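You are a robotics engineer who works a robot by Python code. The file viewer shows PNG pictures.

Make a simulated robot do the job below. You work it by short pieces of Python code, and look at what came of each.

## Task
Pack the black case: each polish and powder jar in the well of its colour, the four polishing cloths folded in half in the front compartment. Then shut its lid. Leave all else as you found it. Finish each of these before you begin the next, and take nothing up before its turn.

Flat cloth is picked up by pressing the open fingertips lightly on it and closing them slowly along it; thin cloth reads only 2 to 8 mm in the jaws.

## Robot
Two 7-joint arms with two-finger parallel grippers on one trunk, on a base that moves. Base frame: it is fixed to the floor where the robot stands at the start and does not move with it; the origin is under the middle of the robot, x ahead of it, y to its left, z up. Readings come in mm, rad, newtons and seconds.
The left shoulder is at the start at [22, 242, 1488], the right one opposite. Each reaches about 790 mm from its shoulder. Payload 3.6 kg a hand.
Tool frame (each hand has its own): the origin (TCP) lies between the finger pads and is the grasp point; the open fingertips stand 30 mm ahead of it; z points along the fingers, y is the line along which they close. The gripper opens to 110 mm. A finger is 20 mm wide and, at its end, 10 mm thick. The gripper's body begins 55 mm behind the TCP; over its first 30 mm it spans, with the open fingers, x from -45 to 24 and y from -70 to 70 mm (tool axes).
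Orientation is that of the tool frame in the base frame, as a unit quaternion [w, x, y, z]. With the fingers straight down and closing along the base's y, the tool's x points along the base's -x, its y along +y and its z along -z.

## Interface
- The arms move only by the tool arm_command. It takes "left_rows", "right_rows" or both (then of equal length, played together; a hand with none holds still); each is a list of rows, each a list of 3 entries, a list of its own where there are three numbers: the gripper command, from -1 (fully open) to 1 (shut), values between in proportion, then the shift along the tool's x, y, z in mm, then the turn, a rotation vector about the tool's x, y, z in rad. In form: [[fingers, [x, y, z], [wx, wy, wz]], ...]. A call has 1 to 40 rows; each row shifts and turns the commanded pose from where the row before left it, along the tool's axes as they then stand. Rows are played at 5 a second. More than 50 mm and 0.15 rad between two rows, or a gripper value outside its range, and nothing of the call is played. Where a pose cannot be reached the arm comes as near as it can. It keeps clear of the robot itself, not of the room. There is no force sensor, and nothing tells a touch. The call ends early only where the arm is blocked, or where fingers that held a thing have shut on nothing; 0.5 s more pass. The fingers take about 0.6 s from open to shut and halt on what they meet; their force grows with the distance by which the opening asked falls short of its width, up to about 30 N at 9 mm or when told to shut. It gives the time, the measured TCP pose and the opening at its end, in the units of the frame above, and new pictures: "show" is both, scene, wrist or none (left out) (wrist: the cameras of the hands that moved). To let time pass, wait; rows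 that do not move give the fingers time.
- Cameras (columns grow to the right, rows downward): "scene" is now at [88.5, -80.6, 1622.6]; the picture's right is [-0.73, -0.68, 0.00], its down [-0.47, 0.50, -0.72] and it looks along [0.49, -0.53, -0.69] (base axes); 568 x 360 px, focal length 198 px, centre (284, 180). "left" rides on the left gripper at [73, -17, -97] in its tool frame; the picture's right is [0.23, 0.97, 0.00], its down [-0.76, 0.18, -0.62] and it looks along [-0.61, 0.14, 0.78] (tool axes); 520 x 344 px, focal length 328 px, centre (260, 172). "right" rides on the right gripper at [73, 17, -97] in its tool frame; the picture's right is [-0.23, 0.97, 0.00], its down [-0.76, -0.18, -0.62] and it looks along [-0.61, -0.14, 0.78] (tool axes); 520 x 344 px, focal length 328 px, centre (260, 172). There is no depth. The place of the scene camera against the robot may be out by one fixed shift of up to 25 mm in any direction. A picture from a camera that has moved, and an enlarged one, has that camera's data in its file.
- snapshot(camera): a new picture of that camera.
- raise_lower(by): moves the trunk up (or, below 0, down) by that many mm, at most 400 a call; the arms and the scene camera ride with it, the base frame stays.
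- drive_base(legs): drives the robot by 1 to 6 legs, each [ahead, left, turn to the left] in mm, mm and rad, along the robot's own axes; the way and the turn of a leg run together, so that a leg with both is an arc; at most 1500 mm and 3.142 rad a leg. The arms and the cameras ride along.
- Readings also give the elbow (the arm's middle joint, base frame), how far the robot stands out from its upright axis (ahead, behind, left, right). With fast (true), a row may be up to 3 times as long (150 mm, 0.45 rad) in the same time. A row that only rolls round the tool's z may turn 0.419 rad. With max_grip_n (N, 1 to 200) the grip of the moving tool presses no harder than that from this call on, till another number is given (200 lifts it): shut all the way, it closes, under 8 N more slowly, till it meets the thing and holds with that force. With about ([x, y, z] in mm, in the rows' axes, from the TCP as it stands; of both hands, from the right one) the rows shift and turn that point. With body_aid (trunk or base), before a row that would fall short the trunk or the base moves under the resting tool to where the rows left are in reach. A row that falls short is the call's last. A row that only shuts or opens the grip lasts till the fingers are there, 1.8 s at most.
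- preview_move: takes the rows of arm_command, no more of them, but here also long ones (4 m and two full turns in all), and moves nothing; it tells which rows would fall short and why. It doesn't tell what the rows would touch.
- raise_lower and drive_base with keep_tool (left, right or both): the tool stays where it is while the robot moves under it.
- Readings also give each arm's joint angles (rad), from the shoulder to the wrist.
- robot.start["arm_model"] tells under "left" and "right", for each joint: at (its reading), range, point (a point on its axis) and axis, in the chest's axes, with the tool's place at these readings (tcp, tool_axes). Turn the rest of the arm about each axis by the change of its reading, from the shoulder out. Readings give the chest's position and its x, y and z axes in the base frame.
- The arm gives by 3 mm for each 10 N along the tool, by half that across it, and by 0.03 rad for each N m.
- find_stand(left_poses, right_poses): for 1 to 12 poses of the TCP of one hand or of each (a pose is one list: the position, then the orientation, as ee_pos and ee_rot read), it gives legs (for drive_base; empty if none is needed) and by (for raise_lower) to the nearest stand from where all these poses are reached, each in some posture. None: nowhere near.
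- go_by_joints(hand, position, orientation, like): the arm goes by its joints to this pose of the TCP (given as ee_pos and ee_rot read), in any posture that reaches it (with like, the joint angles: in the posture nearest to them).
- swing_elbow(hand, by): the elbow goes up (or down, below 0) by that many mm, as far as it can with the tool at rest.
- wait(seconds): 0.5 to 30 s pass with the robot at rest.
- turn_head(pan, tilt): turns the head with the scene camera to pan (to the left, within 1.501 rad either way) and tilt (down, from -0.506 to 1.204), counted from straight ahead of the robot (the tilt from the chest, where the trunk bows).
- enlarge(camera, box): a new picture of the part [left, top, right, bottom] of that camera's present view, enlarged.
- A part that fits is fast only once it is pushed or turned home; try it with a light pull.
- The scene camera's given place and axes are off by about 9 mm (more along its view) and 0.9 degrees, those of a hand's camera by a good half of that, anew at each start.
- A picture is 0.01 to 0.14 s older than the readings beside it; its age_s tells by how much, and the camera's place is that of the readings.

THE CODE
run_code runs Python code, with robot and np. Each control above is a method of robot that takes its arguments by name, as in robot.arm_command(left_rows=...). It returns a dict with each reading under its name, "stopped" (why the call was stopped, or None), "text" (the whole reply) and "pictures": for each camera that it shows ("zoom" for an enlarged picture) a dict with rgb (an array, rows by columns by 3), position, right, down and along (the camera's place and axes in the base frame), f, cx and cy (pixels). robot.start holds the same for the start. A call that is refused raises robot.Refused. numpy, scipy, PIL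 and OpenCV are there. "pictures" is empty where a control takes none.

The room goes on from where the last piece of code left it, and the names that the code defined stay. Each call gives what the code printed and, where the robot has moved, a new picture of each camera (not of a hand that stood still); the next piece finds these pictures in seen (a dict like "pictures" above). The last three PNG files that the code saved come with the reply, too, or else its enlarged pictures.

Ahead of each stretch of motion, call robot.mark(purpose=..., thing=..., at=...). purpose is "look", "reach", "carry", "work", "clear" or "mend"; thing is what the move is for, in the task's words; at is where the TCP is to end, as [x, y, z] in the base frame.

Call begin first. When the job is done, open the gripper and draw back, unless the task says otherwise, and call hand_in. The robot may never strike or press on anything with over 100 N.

Request:
begin()

```text
The code runs in /workdir/runs/start0.
clock: 0.0
left_ee_pos: [344.1, -28.3, 1160.6]
left_ee_rot: [-0.004, 0.001, 1.0, -0.001]
left_width: 110.0
left_joint angles: [0.794, 0.066, -1.147, 1.691, 1.742, -2.457, 2.26]
left_elbow: [252.9, 236.0, 1274.7]
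right_ee_pos: [321.1, -346.7, 1091.5]
right_ee_rot: [-0.004, 0.002, 1.0, 0.002]
right_width: 110.0
right_joint angles: [-0.014, 0.389, 0.072, 1.979, 2.529, 2.569, 2.204]
right_elbow: [45.0, -362.2, 1199.1]
trunk travel left (down, up): [-601.0, 162.0]
robot x, y, heading: [0.5, 0.5, -0.001]
stands out: [410.0, 280.0, 310.0, 420.0]
chest position: [3.0, -0.3, 1487.7]
chest axes: [[1.0, 0.0, -0.0072], [0.0, 1.0, 0.0001], [0.0072, -0.0001, 1.0]]
head pan, tilt: [-0.82, 0.759]
at 0 s; pictures: scene, right, left
```

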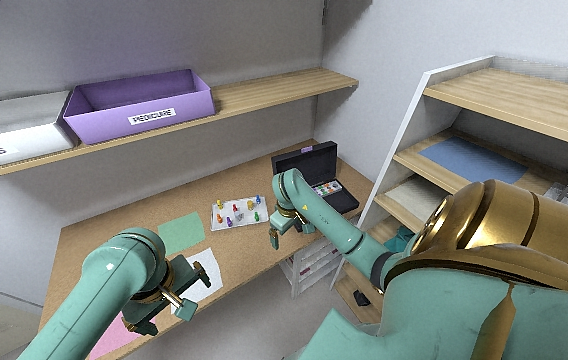

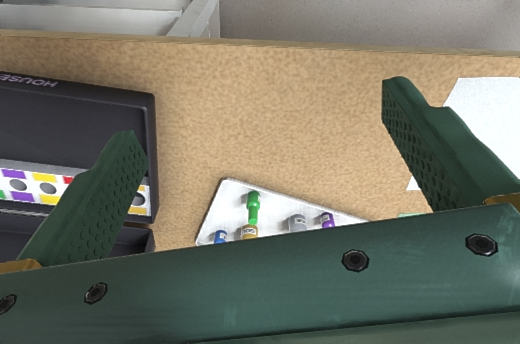

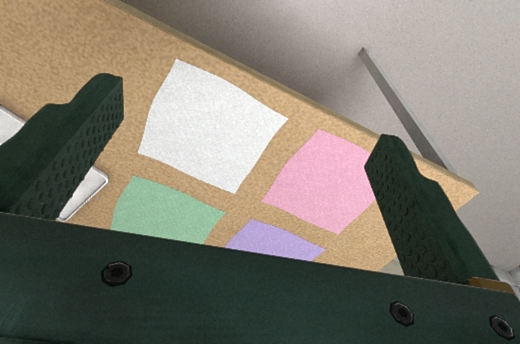

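```python
import numpy as np, json
from PIL import Image
print(robot.start.keys())
print(json.dumps(robot.start['arm_model'],default=str)[:3000])
for k,v in robot.start['pictures'].items():
    print(k,{a:b for a,b in v.items() if a!='rgb'})
r=robot.enlarge(camera='scene',box=[195,130,375,245])
r2=robot.enlarge(camera='scene',box=[200,180,290,240])
r3=robot.enlarge(camera='scene',box=[270,140,370,235])
print(r['text'])
```

```text
dict_keys(['stopped', 'text', 'clock', 'left_ee_pos', 'left_ee_rot', 'left_width', 'left_joint angles', 'left_elbow', 'right_ee_pos', 'right_ee_rot', 'right_width', 'right_joint angles', 'right_elbow', 'trunk travel left (down, up)', 'robot x, y, heading', 'stands out', 'chest position', 'chest axes', 'head pan, tilt', 'pictures', 'arm_model'])
{"left": {"at": [0.79395, 0.06685, -1.1472, 1.69192, 1.74201, -2.45707, 2.2595], "range": [[-1.15192, 2.96706], [-0.40143, 2.56563], [-2.56563, 2.56563], [0.03491, 2.51327], [-2.86234, 2.86234], [-2.86234, 2.86234], [-3.00197, 3.00197]], "point": [[19.6, 173.9, 0.2], [19.6, 241.9, 0.2], [86.2, 248.2, -65.2], [251.3, 236.2, -210.6], [295.4, 151.0, -199.3], [343.1, -27.4, -134.0], [343.1, -27.6, -189.0]], "axis": [[0.0, -1.0, 0.0001], [0.7009, 0.0001, 0.7133], [-0.7117, -0.0667, 0.6993], [-0.6193, -0.4103, -0.6694], [-0.2431, 0.9109, -0.3334], [-0.6672, 0.5535, 0.4985], [-0.0002, 0.0028, 1.0]], "slides": [false, false, false, false, false, false, false], "tcp": [343.1, -27.9, -324.0], "tool_axes": [[-1.0, 0.0026, -0.0002], [0.0026, 1.0, -0.0028], [0.0002, -0.0028, -1.0]]}, "right": {"at": [-0.01449, 0.38903, 0.07226, 1.97851, 2.52916, 2.56895, 2.20348], "range": [[-1.15192, 2.96706], [-0.40143, 2.56563], [-2.56563, 2.56563], [0.03491, 2.51327], [-2.86234, 2.86234], [-2.86234, 2.86234], [-3.00197, 3.00197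]], "point": [[19.6, -173.5, 0.3], [19.6, -241.5, 0.3], [18.3, -277.0, -86.3], [44.5, -361.8, -288.0], [140.6, -364.5, -277.7], [321.0, -347.1, -203.4], [320.9, -346.9, -258.4]], "axis": [[0.0, -1.0, 0.0001], [-0.9999, 0.0, 0.0142], [-0.0131, -0.3794, -0.9251], [-0.0667, -0.9228, 0.3794], [0.9211, 0.0892, 0.379], [0.6989, 0.5119, -0.4994], [-0.0015, 0.0035, -1.0]], "slides": [false, false, false, false, false, false, false], "tcp": [320.7, -346.4, -393.4], "tool_axes": [[-1.0, 0.0027, 0.0015], [0.0027, 1.0, 0.0035], [-0.0015, 0.0035, -1.0]]}}
scene {'position': array([  88.5,  -80.6, 1622.6]), 'right': array([-7.319e-01, -6.815e-01,  1.000e-04]), 'down': array([-0.4694,  0.504 , -0.725 ]), 'along': array([ 0.494 , -0.5307, -0.6888]), 'f': 198.0, 'cx': 284.0, 'cy': 180.0, 'age_s': 0.121}
right {'position': array([ 248.7, -330.2, 1188.7]), 'right': array([0.2296, 0.9732, 0.0014]), 'down': array([ 0.7659, -0.1817,  0.6168]), 'along': array([ 0.6006, -0.1406, -0.7871]), 'f': 328.5, 'cx': 260.0, 'cy': 172.0, 'age_s': 0.102}
left {'position': array([ 272.2,  -45.1, 1257.6]), 'right': array([-0.2251,  0.9743, -0.0015]), 'down': array([0.7657, 0.1779, 0.6182]), 'along': array([ 0.6026,  0.138 , -0.786 ]), 'f': 328.5, 'cx': 260.0, 'cy': 172.0, 'age_s': 0.131}
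3.13 times; it has an f, cx and cy of its own
at 0 s; pictures: 002_zoom.png, 003_zoom.png, 004_zoom.png
```

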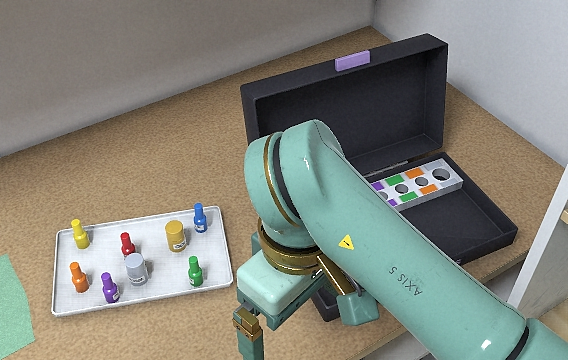

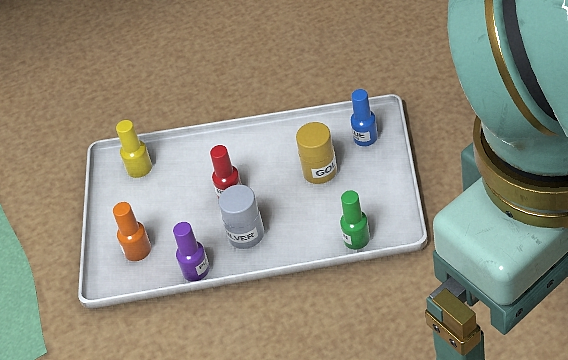

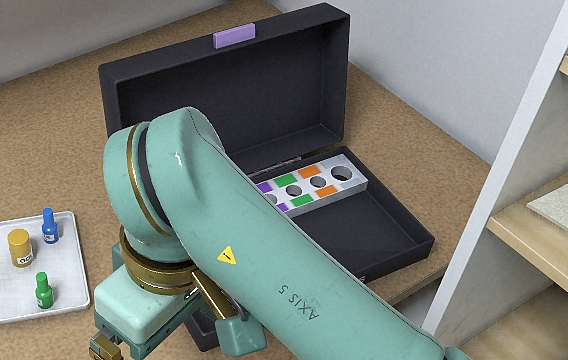

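```python
import pickle, os
from scipy.spatial.transform import Rotation as Rot
P={}
def keep(name,p):
    P[name]={k:(np.array(v) if k in('rgb','position','right','down','along') else v) for k,v in p.items()}
    return P[name]
for k,v in robot.start['pictures'].items(): keep('s0_'+k,v)
keep('z1',r['pictures']['zoom']);keep('z2',r2['pictures']['zoom']);keep('z3',r3['pictures']['zoom'])
def ray(p,u,v):
    if isinstance(p,str): p=P[p]
    d=p['along']+p['right']*(u-p['cx'])/p['f']+p['down']*(v-p['cy'])/p['f']
    return np.array(p['position'],float),d/np.linalg.norm(d)
def onz(p,u,v,z):
    o,d=ray(p,u,v); return o+d*(z-o[2])/d[2]
def proj(p,X):
    if isinstance(p,str): p=P[p]
    d=np.array(X,float)-p['position']
    M=np.array([p['right'],p['down'],p['along']]).T
    c=np.linalg.solve(M,d)
    return np.array([p['cx']+p['f']*c[0]/c[2],p['cy']+p['f']*c[1]/c[2]])
def tri(*obs):
    A=np.zeros((3,3));b=np.zeros(3);L=[]
    for p,u,v in obs:
        o,d=ray(p,u,v);M=np.eye(3)-np.outer(d,d);A+=M;b+=M@o;L.append((M,o))
    X=np.linalg.solve(A,b)
    return X,[round(float(np.linalg.norm(M@(X-o))),1) for M,o in L]
np.set_printoptions(precision=1,suppress=True)
a=robot.enlarge(camera='right',box=[0,60,200,240]);keep('zr1',a['pictures']['zoom'])
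a=robot.enlarge(camera='right',box=[180,150,380,270]);keep('zr2',a['pictures']['zoom'])
a=robot.enlarge(camera='scene',box=[60,200,250,360]);keep('z4',a['pictures']['zoom'])
```

```text
at 0 s; pictures: 005_zoom.png, 006_zoom.png, 007_zoom.png
```

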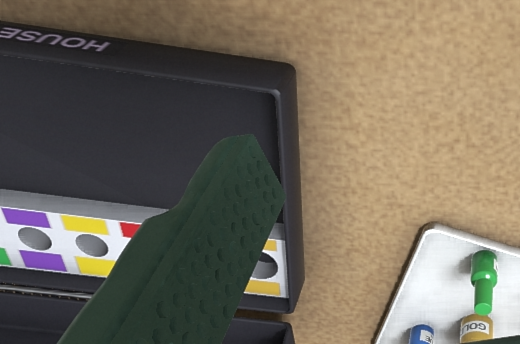

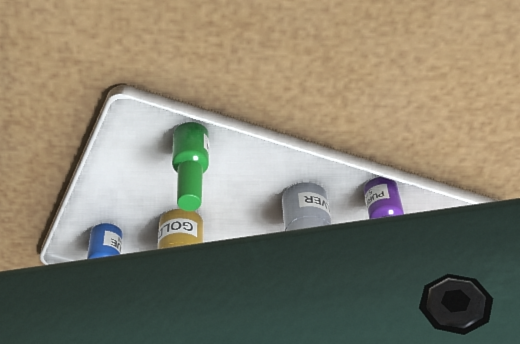

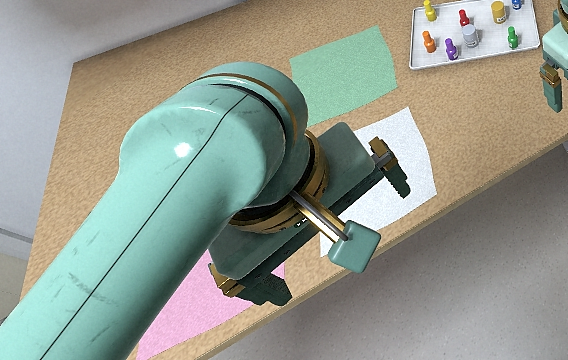

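```python
print('green cap',tri(('z2',350,197),('zr2',189,200)))
print('tray near-right corner',tri(('z2',424,247),('zr2',116,87)))
print('white c1',tri(('z4',409,107),('s0_left',139,153),('s0_right',406,190)), tri(('s0_left',139,153),('s0_right',406,190)))
print('white c2',tri(('z4',438,195),('s0_left',177,59),('s0_right',458,78)), tri(('s0_left',177,59),('s0_right',458,78)))
print('green c',tri(('z4',398,86),('s0_left',133,176)))
print('purple well',tri(('z3',271,198),('zr1',34,238)))
```

```text
green cap (array([ 582.8, -416.5,  857.5]), [4.1, 4.1])
tray near-right corner (array([ 534.8, -448.1,  804.9]), [5.3, 5.3])
white c1 (array([ 636.8, -178. ,  788.1]), [7.8, 1.9, 6.8]) (array([ 644.2, -179.1,  785.4]), [2.6, 2.6])
white c2 (array([ 456.9, -123.1,  788.5]), [8.9, 2.0, 7.2]) (array([ 460. , -124.9,  791.6]), [2.8, 2.8])
green c (array([ 668.1, -180.7,  814.9]), [1.8, 1.8])
purple well (array([ 469.1, -750.2,  818.3]), [2.9, 2.9])
at 0 s; pictures: none, as the robot has not moved
```

```python
zt=795
for n,(p,u,v) in dict(edgeR1=('s0_right',0,31),edgeR2=('s0_right',520,53),edgeL1=('s0_left',118,0),edgeLcorner=('s0_left',480,192),
  farleft=('s0_scene',62,228),farright=('s0_scene',315,139),e3=('z3',440,268),e4=('z3',400,305),
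  tray1=('z2',82,303),tray2=('z2',90,142),tray3=('z2',403,97),tray4=('z2',425,247),
  w1=('s0_left',139,153),w2=('s0_left',177,59),w3=('s0_left',288,118),w4=('s0_left',235,193),
  p1=('s0_left',262,202),p2=('s0_left',320,129),p4=('s0_left',339,234),g1=('s0_left',133,176),g2=('s0_left',224,212),l1=('s0_left',251,219),l2=('s0_left',326,249),
  caseFR=('z3',431,255),caseFL=('z3',203,351)).items():
    print(n,onz(p,u,v,zt))
for n,(u,v) in dict(yellow=(125,126),orange=(122,208),purple=(182,228),red=(220,151),green=(350,197),blue=(360,95)).items():
    print(n,onz('z2',u,v,858))
print('silver',onz('z2',238,197,840),'gold',onz('z2',313,135,840))
for z in (820,830,840,850):
  print(z,[onz('z3',u,v,z) for u,v in [(341,174),(318,182),(294,190),(271,198)]], [onz('zr1',u,v,z) for u,v in [(34,238),(91,246),(262,266)]])
```

```text
edgeR1 [ 282.4 -641.6  795. ]
edgeR2 [445.6 -58.9 795. ]
edgeL1 [ 396.9 -202.1  795. ]
edgeLcorner [579.9 449.6 795. ]
farleft [1237.8  259.7  795. ]
farright [  820.8 -1220.3   795. ]
e3 [ 229.  -822.3  795. ]
e4 [ 238.7 -730.1  795. ]
tray1 [ 697.4 -224.7  795. ]
tray2 [ 837.2 -320.7  795. ]
tray3 [ 671.1 -549.3  795. ]
tray4 [ 535.8 -447.9  795. ]
w1 [ 633.4 -175.3  795. ]
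w2 [ 455.7 -123.6  795. ]
w3 [510.6  54.8 795. ]
w4 [686.6   1.5 795. ]
p1 [697.8  56.5 795. ]
p2 [518.3 111.  795. ]
p4 [750.9 235.3 795. ]
g1 [ 687.9 -185.7  795. ]
g2 [741.3 -10.7 795. ]
l1 [748.6  45.6 795. ]
l2 [803.6 225.7 795. ]
caseFR [ 249.  -834.7  795. ]
caseFL [ 384.5 -500.4  795. ]
yellow [ 773.8 -332.1  858. ]
orange [ 703.1 -282.5  858. ]
purple [ 652.7 -303.4  858. ]
red [ 693.5 -370.2  858. ]
green [ 579.6 -412.1  858. ]
blue [ 655.5 -489.9  858. ]
silver [ 657.9 -357.8  840. ] gold [ 663.8 -441.7  840. ]
820 [array([ 417.7, -861.6,  820. ]), array([ 433.6, -823.8,  820. ]), array([ 450.3, -785.9,  820. ]), array([ 465.5, -749.7,  820. ])] [array([ 470.8, -747.4,  820. ]), array([ 488.1, -709.9,  820. ]), array([ 538.1, -590.4,  820. ])]
830 [array([ 413.6, -851.8,  830. ]), array([ 429.3, -814.6,  830. ]), array([ 445.8, -777.1,  830. ]), array([ 460.9, -741.4,  830. ])] [array([ 464.8, -736.1,  830. ]), array([ 481.6, -699.6,  830. ]), array([ 530.3, -583.3,  830. ])]
840 [array([ 409.5, -842.1,  840. ]), array([ 425. , -805.3,  840. ]), array([ 441.3, -768.3,  840. ]), array([ 456.2, -733. ,  840. ])] [array([ 458.8, -724.8,  840. ]), array([ 475.1, -689.3,  840. ]), array([ 522.4, -576.3,  840. ])]
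850 [array([ 405.4, -832.4,  850. ]), array([ 420.7, -796. ,  850. ]), array([ 436.8, -759.5,  850. ]), array([ 451.5, -724.7,  850. ])] [array([ 452.7, -713.5,  850. ]), array([ 468.6, -679. ,  850. ]), array([ 514.6, -569.2,  850. ])]
at 0 s; pictures: none, as the robot has not moved
```

```python
TH=-0.273
nT=np.array([np.cos(TH),np.sin(TH),0]);tT=np.array([-np.sin(TH),np.cos(TH),0])
def toT(X): X=np.array(X,float); return np.array([X@nT,X@tT,X[2]])
def frT(a,l,z): return a*nT+l*tT+np.array([0,0,z])
def onplane(p,u,v,n,c):
    o,d=ray(p,u,v); return o+d*(c-o@n)/(d@n)
print('shelf back',toT(onplane('s0_scene',322,68,nT,1119)))
zs=onplane('s0_scene',322,68,nT,1119)[2]
for uv in [(358,82),(215,113),(0,167)]: print('shelf front',toT(onz('s0_scene',*uv,zs)))
print('rack foot',toT(onz('s0_scene',331,290,0)),'drawer foot',toT(onz('s0_scene',294,297,0)),toT(onz('s0_scene',336,270,0)))
a=robot.enlarge(camera='scene',box=[260,190,440,340]);keep('z5',a['pictures']['zoom'])
a=robot.enlarge(camera='scene',box=[290,0,568,220]);keep('z6',a['pictures']['zoom'])
def quat(R):
    q=Rot.from_matrix(R).as_quat(); return [q[3],q[0],q[1],q[2]]
def Rq(q): return Rot.from_quat([q[1],q[2],q[3],q[0]]).as_matrix()
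R0=np.diag([-1.,1,-1])
def Rtool(yaw,tilt=0,roll=0):
    # yaw about base z; tilt>0: fingers point forward (away from the robot)
    return Rot.from_euler('z',yaw).as_matrix()@Rot.from_euler('x',roll).as_matrix()@Rot.from_euler('y',-tilt).as_matrix()@R0
print(Rtool(0,0.5))
for tilt in (0,0.35,0.6):
    poses=[list(frT(a_,l_,z_))+quat(Rtool(yw,tilt)) for a_,l_,z_,yw in [(834,-112,850,TH),(753,-83,850,TH),(669,-241,850,TH),(667,-419,850,TH-0.14),(627,-709,850,TH-0.14),(627,-709,950,TH-0.14),(834,-112,950,TH)]]
    try:
        f=robot.find_stand(right_poses=poses);print(tilt,f['text'])
    except Exception as e: print(e)
```

```text
shelf back [1119.  -938.9 1291.3]
shelf front [ 824.9 -931.8 1291.3]
shelf front [ 853.4 -204.5 1291.3]
shelf front [ 832.6  371.3 1291.3]
rack foot [ 357.4 -620.3    0. ] drawer foot [ 462.9 -357.2    0. ] [ 449.1 -753.2    0. ]
[[-0.9  0.   0.5]
 [ 0.   1.   0. ]
 [-0.5  0.  -0.9]]
0 legs: [[225.0, -150.0, 0.0]]
by: -400.0
0.35 legs: [[150.0, -150.0, 0.0]]
by: -400.0
0.6 legs: [[150.0, -150.0, 0.0]]
by: -300.0
at 0 s; pictures: scene, 008_zoom.png, 009_zoom.png
```

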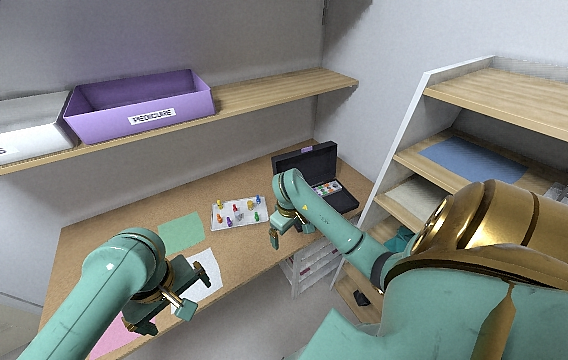

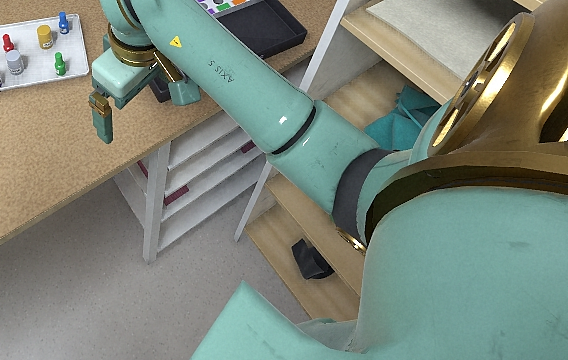

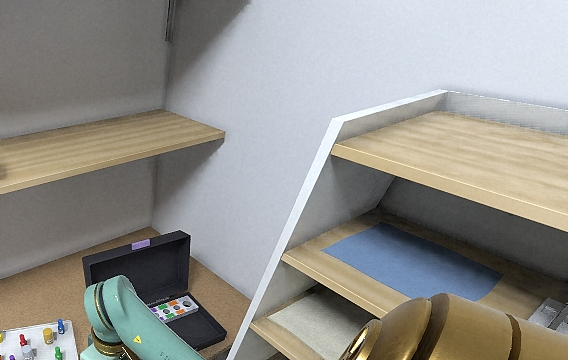

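```python
for z in (100,200,300,400,500,700): print(z,onz('z5',243,282,z),onz('z5',192,357,z))
for z in (0,400,800,1200,1400,1500): print(z,proj('s0_scene',frT(357,-620,z)))
print(toT(onplane('z6',333,119,nT,357)),toT(onplane('z6',443,90,nT,357)),toT(onplane('z6',228,358,nT,357)))
print(toT(onplane('z5',237,240,nT,357)),toT(onz('z5',237,240,0)), toT(onz('z5',149,262,0)))
AM=robot.start['arm_model']
def fk(hand,q,full=False):
    m=AM[hand];R=np.eye(3);t=np.zeros(3);pts=[]
    for i in range(7):
        p=np.array(m['point'][i]);ax=np.array(m['axis'][i]);ax=ax/np.linalg.norm(ax)
        pts.append(R@p+t)
        Ri=Rot.from_rotvec(ax*(q[i]-m['at'][i])).as_matrix()
        t=t+R@(p-Ri@p);R=R@Ri
    T=R@np.array(m['tcp'])+t;A=R@np.array(m['tool_axes']).T
    return (T,A,pts) if full else (T,A)
print(fk('right',robot.start['right_joint angles']))
for by in (-200,-300,-400,-500):
    pass
for tilt in (0,0.3,0.5):
  for a_ in (700,750,800,850,900,950,1000):
    f=robot.find_stand(right_poses=[[a_,-242,850]+quat(Rtool(0,tilt))]);print(tilt,a_,f['text'].replace('\n',' '))
```

```text
100 [ 103.  -574.1  100. ] [ 107.1 -346.6  100. ]
200 [ 102.1 -541.7  200. ] [ 105.8 -329.2  200. ]
300 [ 101.1 -509.3  300. ] [ 104.6 -311.7  300. ]
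400 [ 100.2 -476.9  400. ] [ 103.4 -294.2  400. ]
500 [  99.2 -444.5  500. ] [ 102.2 -276.8  500. ]
700 [  97.3 -379.7  700. ] [  99.7 -241.8  700. ]
0 [331.  290.1]
400 [341.7 267.7]
800 [358.7 232.1]
1200 [389.9 166.9]
1400 [417.9 108.4]
1500 [438.3  65.8]
[ 357.  -572.1 1492.2] [ 357.  -898.6 1492.3] [ 357.  -578.4  937.3]
[ 357.  -610.3   18.4] [ 359.9 -616.6    0. ] [ 452.2 -348.     0. ]
(array([ 320.9, -346.3, -393.2]), array([[-1.,  0., -0.],
       [ 0.,  1.,  0.],
       [ 0.,  0., -1.]]))
0 700 legs: [[75.0, 0.0, 0.0]] by: -500.0
0 750 legs: [[225.0, 0.0, 0.0]] by: -300.0
0 800 legs: [[225.0, 0.0, 0.0]] by: -400.0
0 850 legs: [[300.0, 75.0, 0.0]] by: -400.0
0 900 legs: [[375.0, 0.0, 0.0]] by: -300.0
0 950 legs: [[375.0, 0.0, 0.0], [0.0, 0.0, 0.262]] by: -300.0
0 1000 legs: [[375.0, 75.0, 0.0], [0.0, 0.0, 0.524]] by: -300.0
0.3 700 legs: [[75.0, 0.0, 0.0]] by: -400.0
0.3 750 legs: [[75.0, 0.0, 0.0]] by: -500.0
0.3 800 legs: [[225.0, 0.0, 0.0]] by: -300.0
0.3 850 legs: [[225.0, 0.0, 0.0]] by: -400.0
0.3 900 legs: [[300.0, 75.0, 0.0]] by: -400.0
0.3 950 legs: [[375.0, 0.0, 0.0]] by: -300.0
0.3 1000 legs: [[375.0, 0.0, 0.0], [0.0, 0.0, 0.262]] by: -300.0
0.5 700 legs: [] by: -500.0
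0.5 750 legs: [[75.0, 0.0, 0.0]] by: -400.0
0.5 800 legs: [[75.0, 0.0, 0.0]] by: -500.0
0.5 850 legs: [[150.0, 0.0, 0.0]] by: -500.0
0.5 900 legs: [[225.0, 0.0, 0.0]] by: -400.0
0.5 950 legs: [[300.0, 75.0, 0.0]] by: -400.0
0.5 1000 legs: [[375.0, 0.0, 0.0]] by: -300.0
at 0 s; pictures: scene
```

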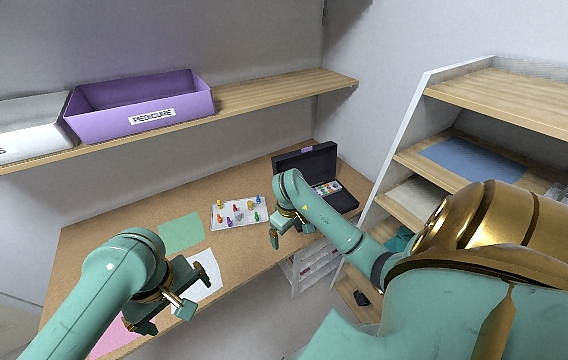

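```python
robot.mark(purpose='look',thing='floor in front of the table',at=[321,-347,1091])
r=robot.turn_head(pan=-0.45,tilt=1.15)
print(r['text']);keep('s1',r['pictures']['scene'])
def up(img,s=2,name='v.png'):
    im=Image.fromarray(np.array(img).astype(np.uint8));im=im.resize((im.width*s,im.height*s),Image.LANCZOS);im.save(name)
up(P['s1']['rgb'])
```

```text
clock: 1.3
left_ee_pos: [344.1, -28.4, 1160.5]
left_ee_rot: [-0.004, 0.002, 1.0, -0.001]
left_width: 110.0
left_joint angles: [0.794, 0.066, -1.147, 1.691, 1.742, -2.457, 2.26]
left_elbow: [252.9, 236.0, 1274.7]
right_ee_pos: [321.2, -346.7, 1091.5]
right_ee_rot: [-0.004, 0.002, 1.0, 0.002]
right_width: 110.0
right_joint angles: [-0.014, 0.389, 0.072, 1.979, 2.529, 2.569, 2.204]
right_elbow: [45.0, -362.2, 1199.1]
trunk travel left (down, up): [-601.0, 162.0]
robot x, y, heading: [0.5, 0.5, -0.001]
stands out: [410.0, 280.0, 310.0, 420.0]
chest position: [3.1, -0.3, 1487.7]
chest axes: [[1.0, 0.0, -0.0072], [0.0, 1.0, 0.0001], [0.0072, -0.0001, 1.0]]
head pan, tilt: [-0.45, 1.152]
at 1 s; pictures: scene, v.png
```

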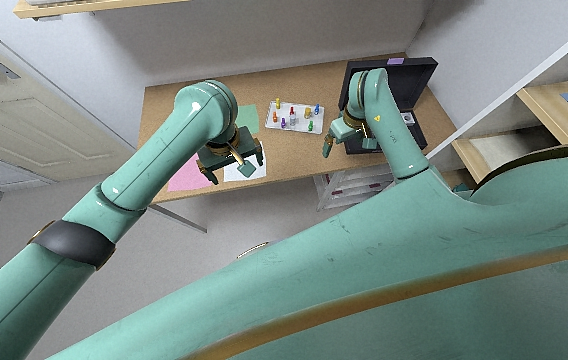

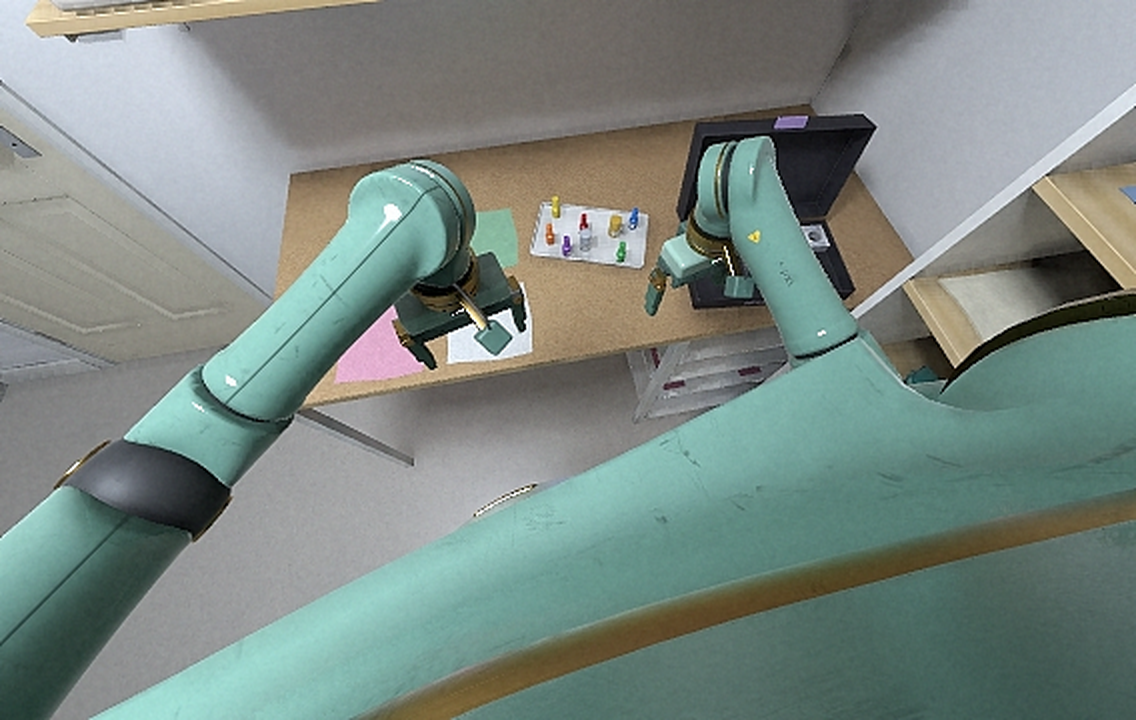

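```python
print('drawer foot',toT(onz('s1',317.5,210,0)),'table leg',toT(onz('s1',206,232,0)),'chest edge on floor',onz('s1',284,235,0),onz('s1',230,260,0),onz('s1',340,213,0))
print('table edge',toT(onz('s1',160,201,795)),toT(onz('s1',330,173,795)))
a=robot.enlarge(camera='scene',box=[330,45,450,165]);keep('z7',a['pictures']['zoom'])
a=robot.enlarge(camera='scene',box=[255,90,335,140]);keep('z8',a['pictures']['zoom'])
a=robot.enlarge(camera='scene',box=[200,160,400,280]);keep('z9',a['pictures']['zoom'])
```

```text
drawer foot [ 468.4 -357.7    0. ] table leg [450.7 547.1   0. ] chest edge on floor [ 294.3 -135.9    0. ] [306.1 304.1   0. ] [ 252.8 -623.6    0. ]
table edge [430.7 454.7 795. ] [ 431.2 -279.1  795. ]
at 1 s; pictures: 038_zoom.png, 039_zoom.png, 040_zoom.png
```

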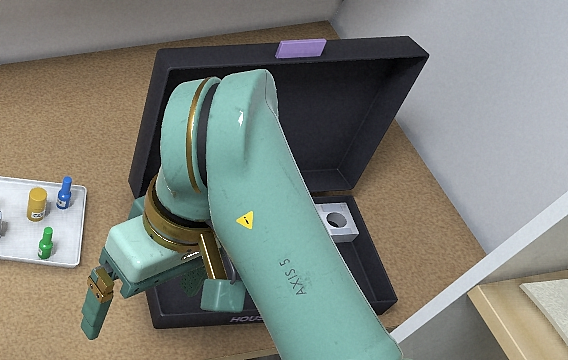

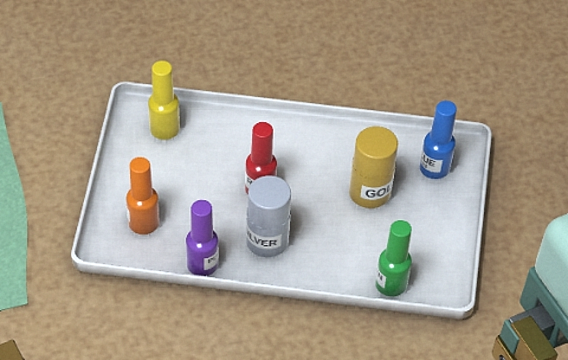

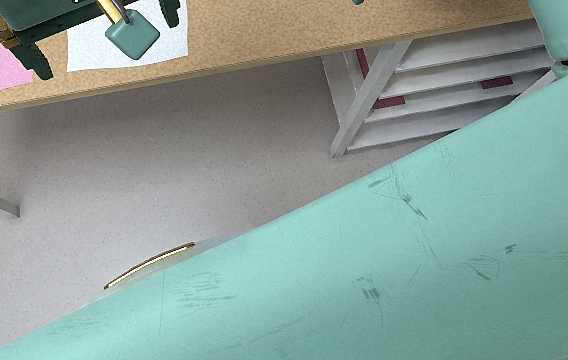

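```python
robot.mark(purpose='reach',thing='polish bottles on the tray',at=[440,-500,1091])
r=robot.raise_lower(by=-330,keep_tool='both')
print(r['text'])
```

```text
clock: 3.5
left_ee_pos: [344.0, -27.9, 1160.9]
left_ee_rot: [-0.004, 0.002, 1.0, 0.0]
left_width: 110.0
left_joint angles: [1.157, 0.101, -1.236, 1.815, 2.18, -2.501, 2.553]
left_elbow: [317.0, 245.9, 1259.9]
right_ee_pos: [321.1, -346.4, 1091.8]
right_ee_rot: [-0.003, 0.002, 1.0, 0.002]
right_width: 110.0
right_joint angles: [0.129, 0.764, -0.056, 2.19, 2.751, 2.866, 2.363]
right_elbow: [82.0, -456.9, 1163.0]
right hand out of reach, approached as far as the arm can: row 1
trunk travel left (down, up): [-498.0, 265.0]
robot x, y, heading: [0.5, 0.5, -0.001]
stands out: [410.0, 280.0, 310.0, 530.0]
chest position: [10.4, -0.1, 1385.8]
chest axes: [[0.9996, 0.0, -0.0282], [0.0, 1.0, 0.0001], [0.0282, -0.0001, 0.9996]]
head pan, tilt: [-0.45, 1.152]
at 4 s; pictures: scene
```

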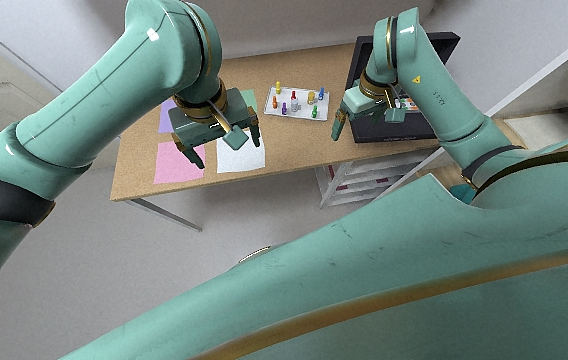

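```python
keep('s2',seen['scene'])
a=robot.enlarge(camera='scene',box=[345,65,445,150]);keep('z10',a['pictures']['zoom'])
robot.mark(purpose='reach',thing='polish bottles on the tray',at=[426,-485,1091])
r=robot.turn_head(pan=-0.45,tilt=0.75);keep('s3',r['pictures']['scene'])
r=robot.drive_base(legs=[[217,-36,TH]])
print(r['text']);keep('s4',r['pictures']['scene']);last=r
up(P['s4']['rgb'])
```

```text
clock: 7.9
left_ee_pos: [531.8, -187.2, 1160.9]
left_ee_rot: [-0.004, 0.139, 0.99, 0.0]
left_width: 110.0
left_joint angles: [1.157, 0.099, -1.236, 1.813, 2.18, -2.501, 2.552]
left_elbow: [581.0, 83.0, 1260.0]
right_ee_pos: [422.7, -486.5, 1091.5]
right_ee_rot: [-0.003, 0.14, 0.99, 0.002]
right_width: 110.0
right_joint angles: [0.129, 0.764, -0.056, 2.19, 2.751, 2.866, 2.363]
right_elbow: [163.1, -528.1, 1162.9]
trunk travel left (down, up): [-499.0, 264.0]
robot x, y, heading: [211.4, -68.0, -0.278]
stands out: [400.0, 300.0, 310.0, 530.0]
chest position: [218.6, -68.6, 1385.7]
chest axes: [[0.9615, -0.2735, -0.0278], [0.2736, 0.9619, -0.0001], [0.0268, -0.0075, 0.9996]]
head pan, tilt: [-0.45, 0.749]
at 8 s; pictures: scene, right, left, v.png
```

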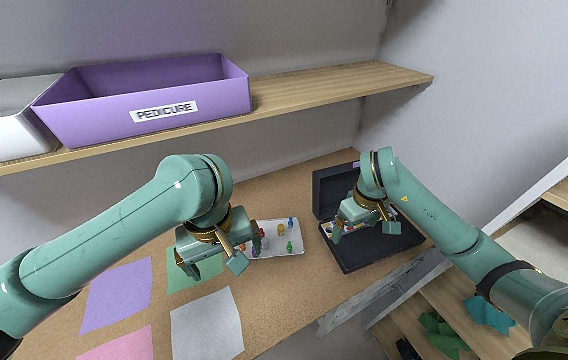

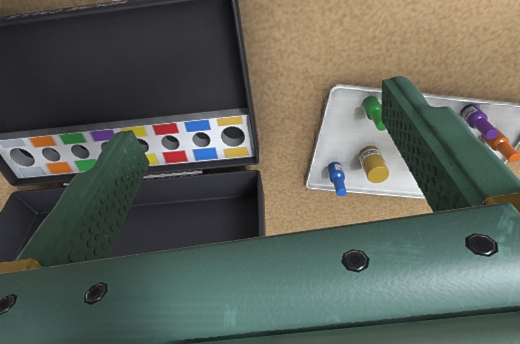

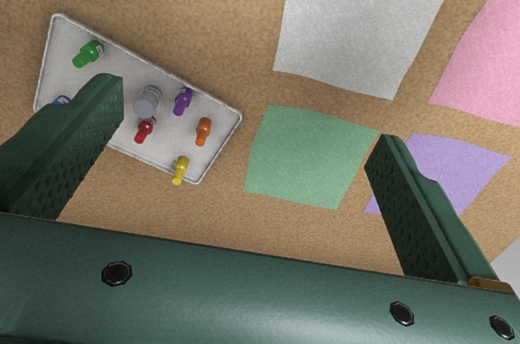

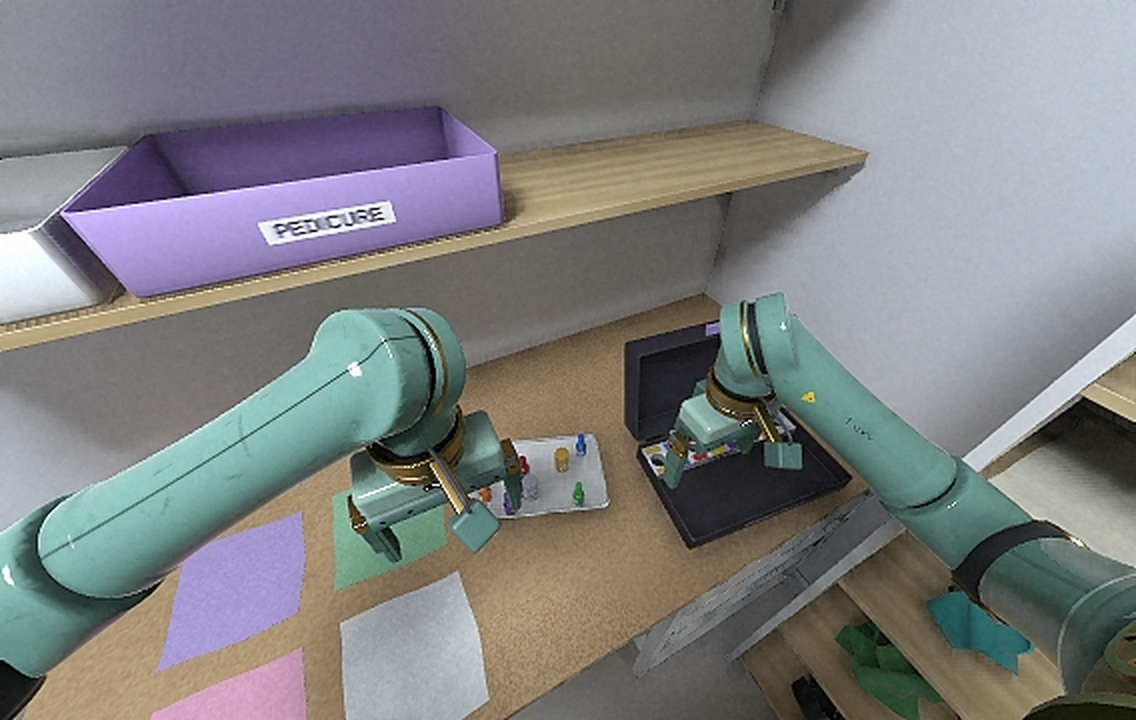

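```python
keep('r4',seen['right']);keep('l4',seen['left'])
def zoom(cam,box,name):
    a=robot.enlarge(camera=cam,box=box);return keep(name,a['pictures']['zoom'])
zoom('right',[0,105,130,191],'r4a');zoom('right',[130,100,270,193],'r4b');zoom('right',[295,75,520,224],'r4c')
```

```text
at 8 s; pictures: 047_zoom.png, 048_zoom.png, 049_zoom.png
```

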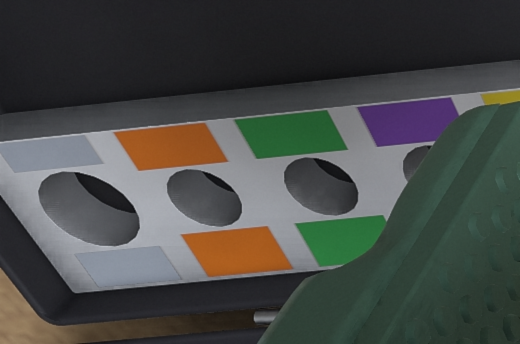

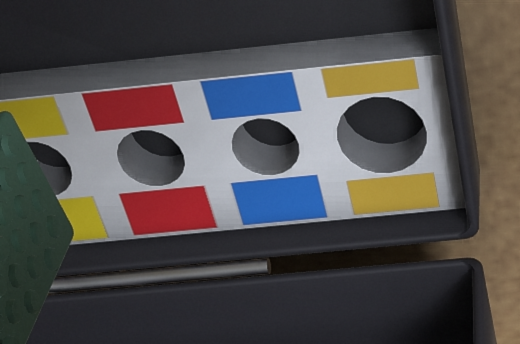

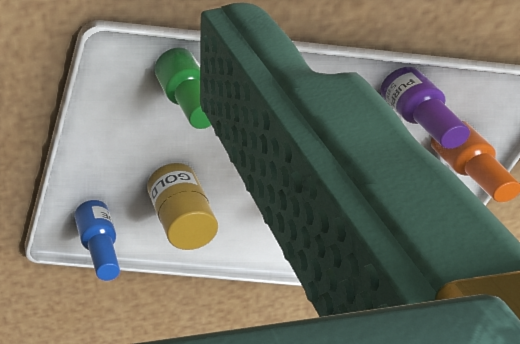

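```python
zoom('left',[30,10,250,190],'l4a');zoom('scene',[300,150,440,280],'s4a');zoom('scene',[235,210,315,265],'s4b')
```

```text
at 8 s; pictures: 050_zoom.png, 051_zoom.png, 052_zoom.png
```

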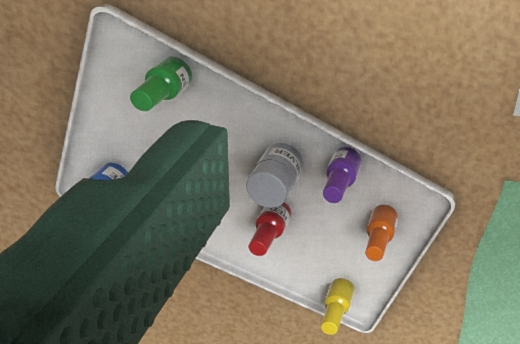

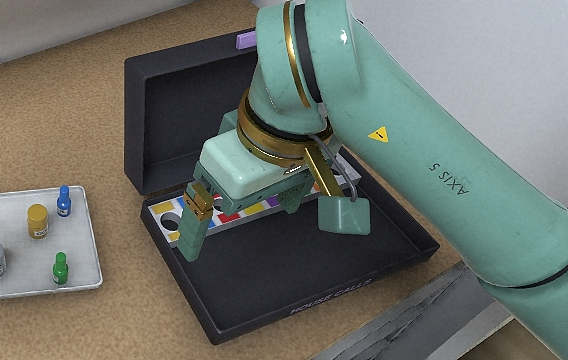

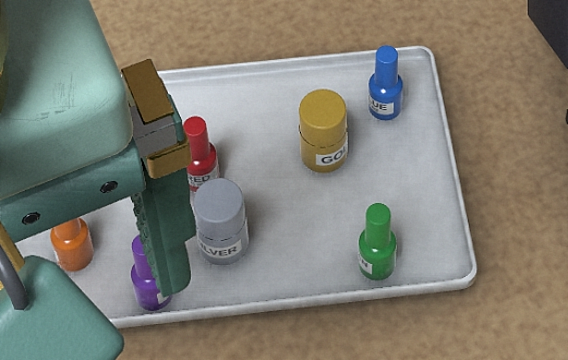

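```python
OBS={
 'green':[('z2',350,196),('zr2',189,200),('l4a',142,99),('s4b',378,212),('z8',400,228)],
 'blue':[('z2',360,94),('r4c',108,271),('s4b',387,52),('z8',446,107)],
 'gold':[('z2',314,135),('r4c',193,230),('s4b',323,108),('z8',376,141)],
 'silver':[('z2',238,197),('l4a',267,188),('s4b',219,198),('z8',269,191)],
 'red':[('z2',220,150),('l4a',258,246),('s4b',195,125),('z8',263,129)],
 'purple':[('z2',182,228),('r4c',456,135),('l4a',332,194),('z8',202,207)],
 'orange':[('z2',122,208),('r4c',507,190),('l4a',375,252),('z8',140,164)],
 'yellow':[('z2',125,126),('l4a',330,327),('z8',162,67)],
 'w_silver':[('z3',341,174),('r4a',89,208),('z7',337,220)],
 'w_orange':[('z3',318,182),('r4a',204,198)],
 'w_green':[('z3',294,190),('r4a',321,186)],
 'w_red':[('r4b',151,158)],
 'w_blue':[('r4b',265,146)],
 'w_gold':[('r4b',382,135),('s4a',171,221)],
 'w_purple':[('zr1',34,238),('z3',270,198)],
 'tray4':[('z2',424,244),('zr2',115,89),('r4c',85,24),('l4a',97,8),('s4b',474,283),('z8',471,311)],
 'tray3':[('z2',401,97),('r4c',27,259),('s4b',430,49),('z8',490,127)],
 'tray1':[('z2',82,300),('l4a',454,202),('z8',74,262)],
 'tray2':[('z2',90,143),('l4a',369,331),('z8',113,86)],
 'wh1':[('z4',409,107),('s0_left',139,153),('s0_right',406,190),('l4',273,70),('s4',229,286)],
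 'wh4':[('s0_left',235,193),('l4',392,99),('s4',170,311.5)],
 'wh2':[('z4',438,195),('s0_left',177,59),('s0_right',458,78),('s4',244.5,350)],
 'gr1':[('z4',398,86),('s0_left',133,176),('l4',268,104)],
 'gr2':[('s0_left',224,212),('l4',380,131),('s4',167.5,295)],
 'gr3':[('z4',378,26),('l4',245,190)],
 'la1':[('s0_left',251,219),('l4',412,132),('s4',150,305)],
 'la2':[('s0_left',326,249),('l4',512,157),('s4',79,335)],
 'pi1':[('s0_left',262,202),('l4',428,101),('s4',151.5,324.5)],
}
for k,o in OBS.items():
    if len(o)>1:
        X,e=tri(*o);print(k,toT(X),e)
```

```text
green [ 679.8 -244.   850.2] [3.2, 4.8, 3.2, 4.5, 2.1]
blue [ 771.2 -298.   856.2] [4.1, 6.9, 3.9, 1.4]
gold [ 758.7 -247.2  846.4] [4.8, 8.1, 4.7, 1.5]
silver [ 732.9 -166.7  839.7] [2.2, 3.7, 3.4, 3.3]
red [ 777.8 -170.4  850.5] [2.2, 4.0, 3.1, 3.4]
purple [ 723.8 -118.1  850.4] [6.0, 7.3, 1.8, 3.6]
orange [767.9 -83.5 849.7] [5.9, 7.7, 2.7, 3.4]
yellow [ 858.9 -113.5  838.1] [3.9, 3.4, 3.5]
w_silver [ 654.6 -741.3  797.3] [5.2, 1.8, 5.3]
w_orange [ 669.7 -711.4  778.2] [2.4, 2.4]
w_green [ 681.7 -674.8  767.6] [1.3, 1.3]
w_gold [ 671.4 -421.6  827.3] [5.4, 5.4]
w_purple [ 653.  -593.9  820. ] [2.2, 2.2]
tray4 [ 645.4 -290.2  796.3] [5.8, 3.9, 6.3, 3.9, 8.6, 4.4]
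tray3 [ 790.9 -343.   809.1] [5.7, 8.2, 4.5, 1.7]
tray1 [746.6 -29.  782.5] [1.8, 3.9, 3.7]
tray2 [907.6 -83.1 780.6] [1.8, 2.6, 2.1]
wh1 [657.5   1.6 790.8] [6.2, 2.4, 9.2, 4.2, 7.7]
wh4 [657.  187.2 800.5] [2.3, 4.1, 3.6]
wh2 [469.7   4.9 792.3] [7.1, 3.6, 9.3, 6.2]
gr1 [710.4   7.5 794.8] [4.3, 1.9, 3.2]
gr2 [708.2 189.5 806.5] [3.8, 5.5, 3.8]
gr3 [887.8   5.9 795.9] [4.8, 4.8]
la1 [702.1 243.5 803.1] [1.4, 3.7, 2.8]
la2 [706.9 428.1 805. ] [2.7, 5.8, 3.2]
pi1 [643.3 236.1 810.4] [0.9, 5.0, 5.6]
at 8 s; pictures: none, as the robot has not moved
```

```python
from PIL import ImageDraw
def pose(r,h): return np.array(r[h+'_ee_pos'],float),Rq(r[h+'_ee_rot'])
for h,n in (('right','r4'),('left','l4')):
    p,R=pose(last,h)
    print(h,R.T@(P[n]['position']-p),np.round(R.T@np.array([P[n]['right'],P[n]['down'],P[n]['along']]).T,4).tolist())
    for y in (-55,55):
        print([proj(n,p+R@np.array([x,y,30])) for x in (10,-10)])
zoom('right',[90,115,180,205],'fr1');zoom('right',[360,60,450,150],'fr2')
a=zoom('left',[60,60,150,150],'fl1');b=zoom('left',[345,120,435,210],'fl2')
im=np.vstack([np.hstack([P['fr1']['rgb'],P['fr2']['rgb']]),np.hstack([a['rgb'],b['rgb']])]);print(im.shape)
im=(255*(im/255.)**0.6);up(im,2)
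```

```text
right [ 73.1  16.1 -96.7] [[-0.2267, -0.7615, -0.6072], [0.974, -0.1777, -0.1408], [-0.0006, -0.6234, 0.7819]]
[array([137.2, 131.2]), array([155.9, 165.7])]
[array([389.7,  77.7]), array([389.1, 120.4])]
left [ 72.4 -17.  -96.3] [[0.2265, -0.7608, -0.6082], [0.974, 0.1771, 0.1412], [0.0003, -0.6243, 0.7811]]
[array([132. ,  76.6]), array([132.5, 119.5])]
[array([385.4, 130.3]), array([366.4, 164.9])]
(688, 1040, 3)
at 8 s; pictures: none, as the robot has not moved
```

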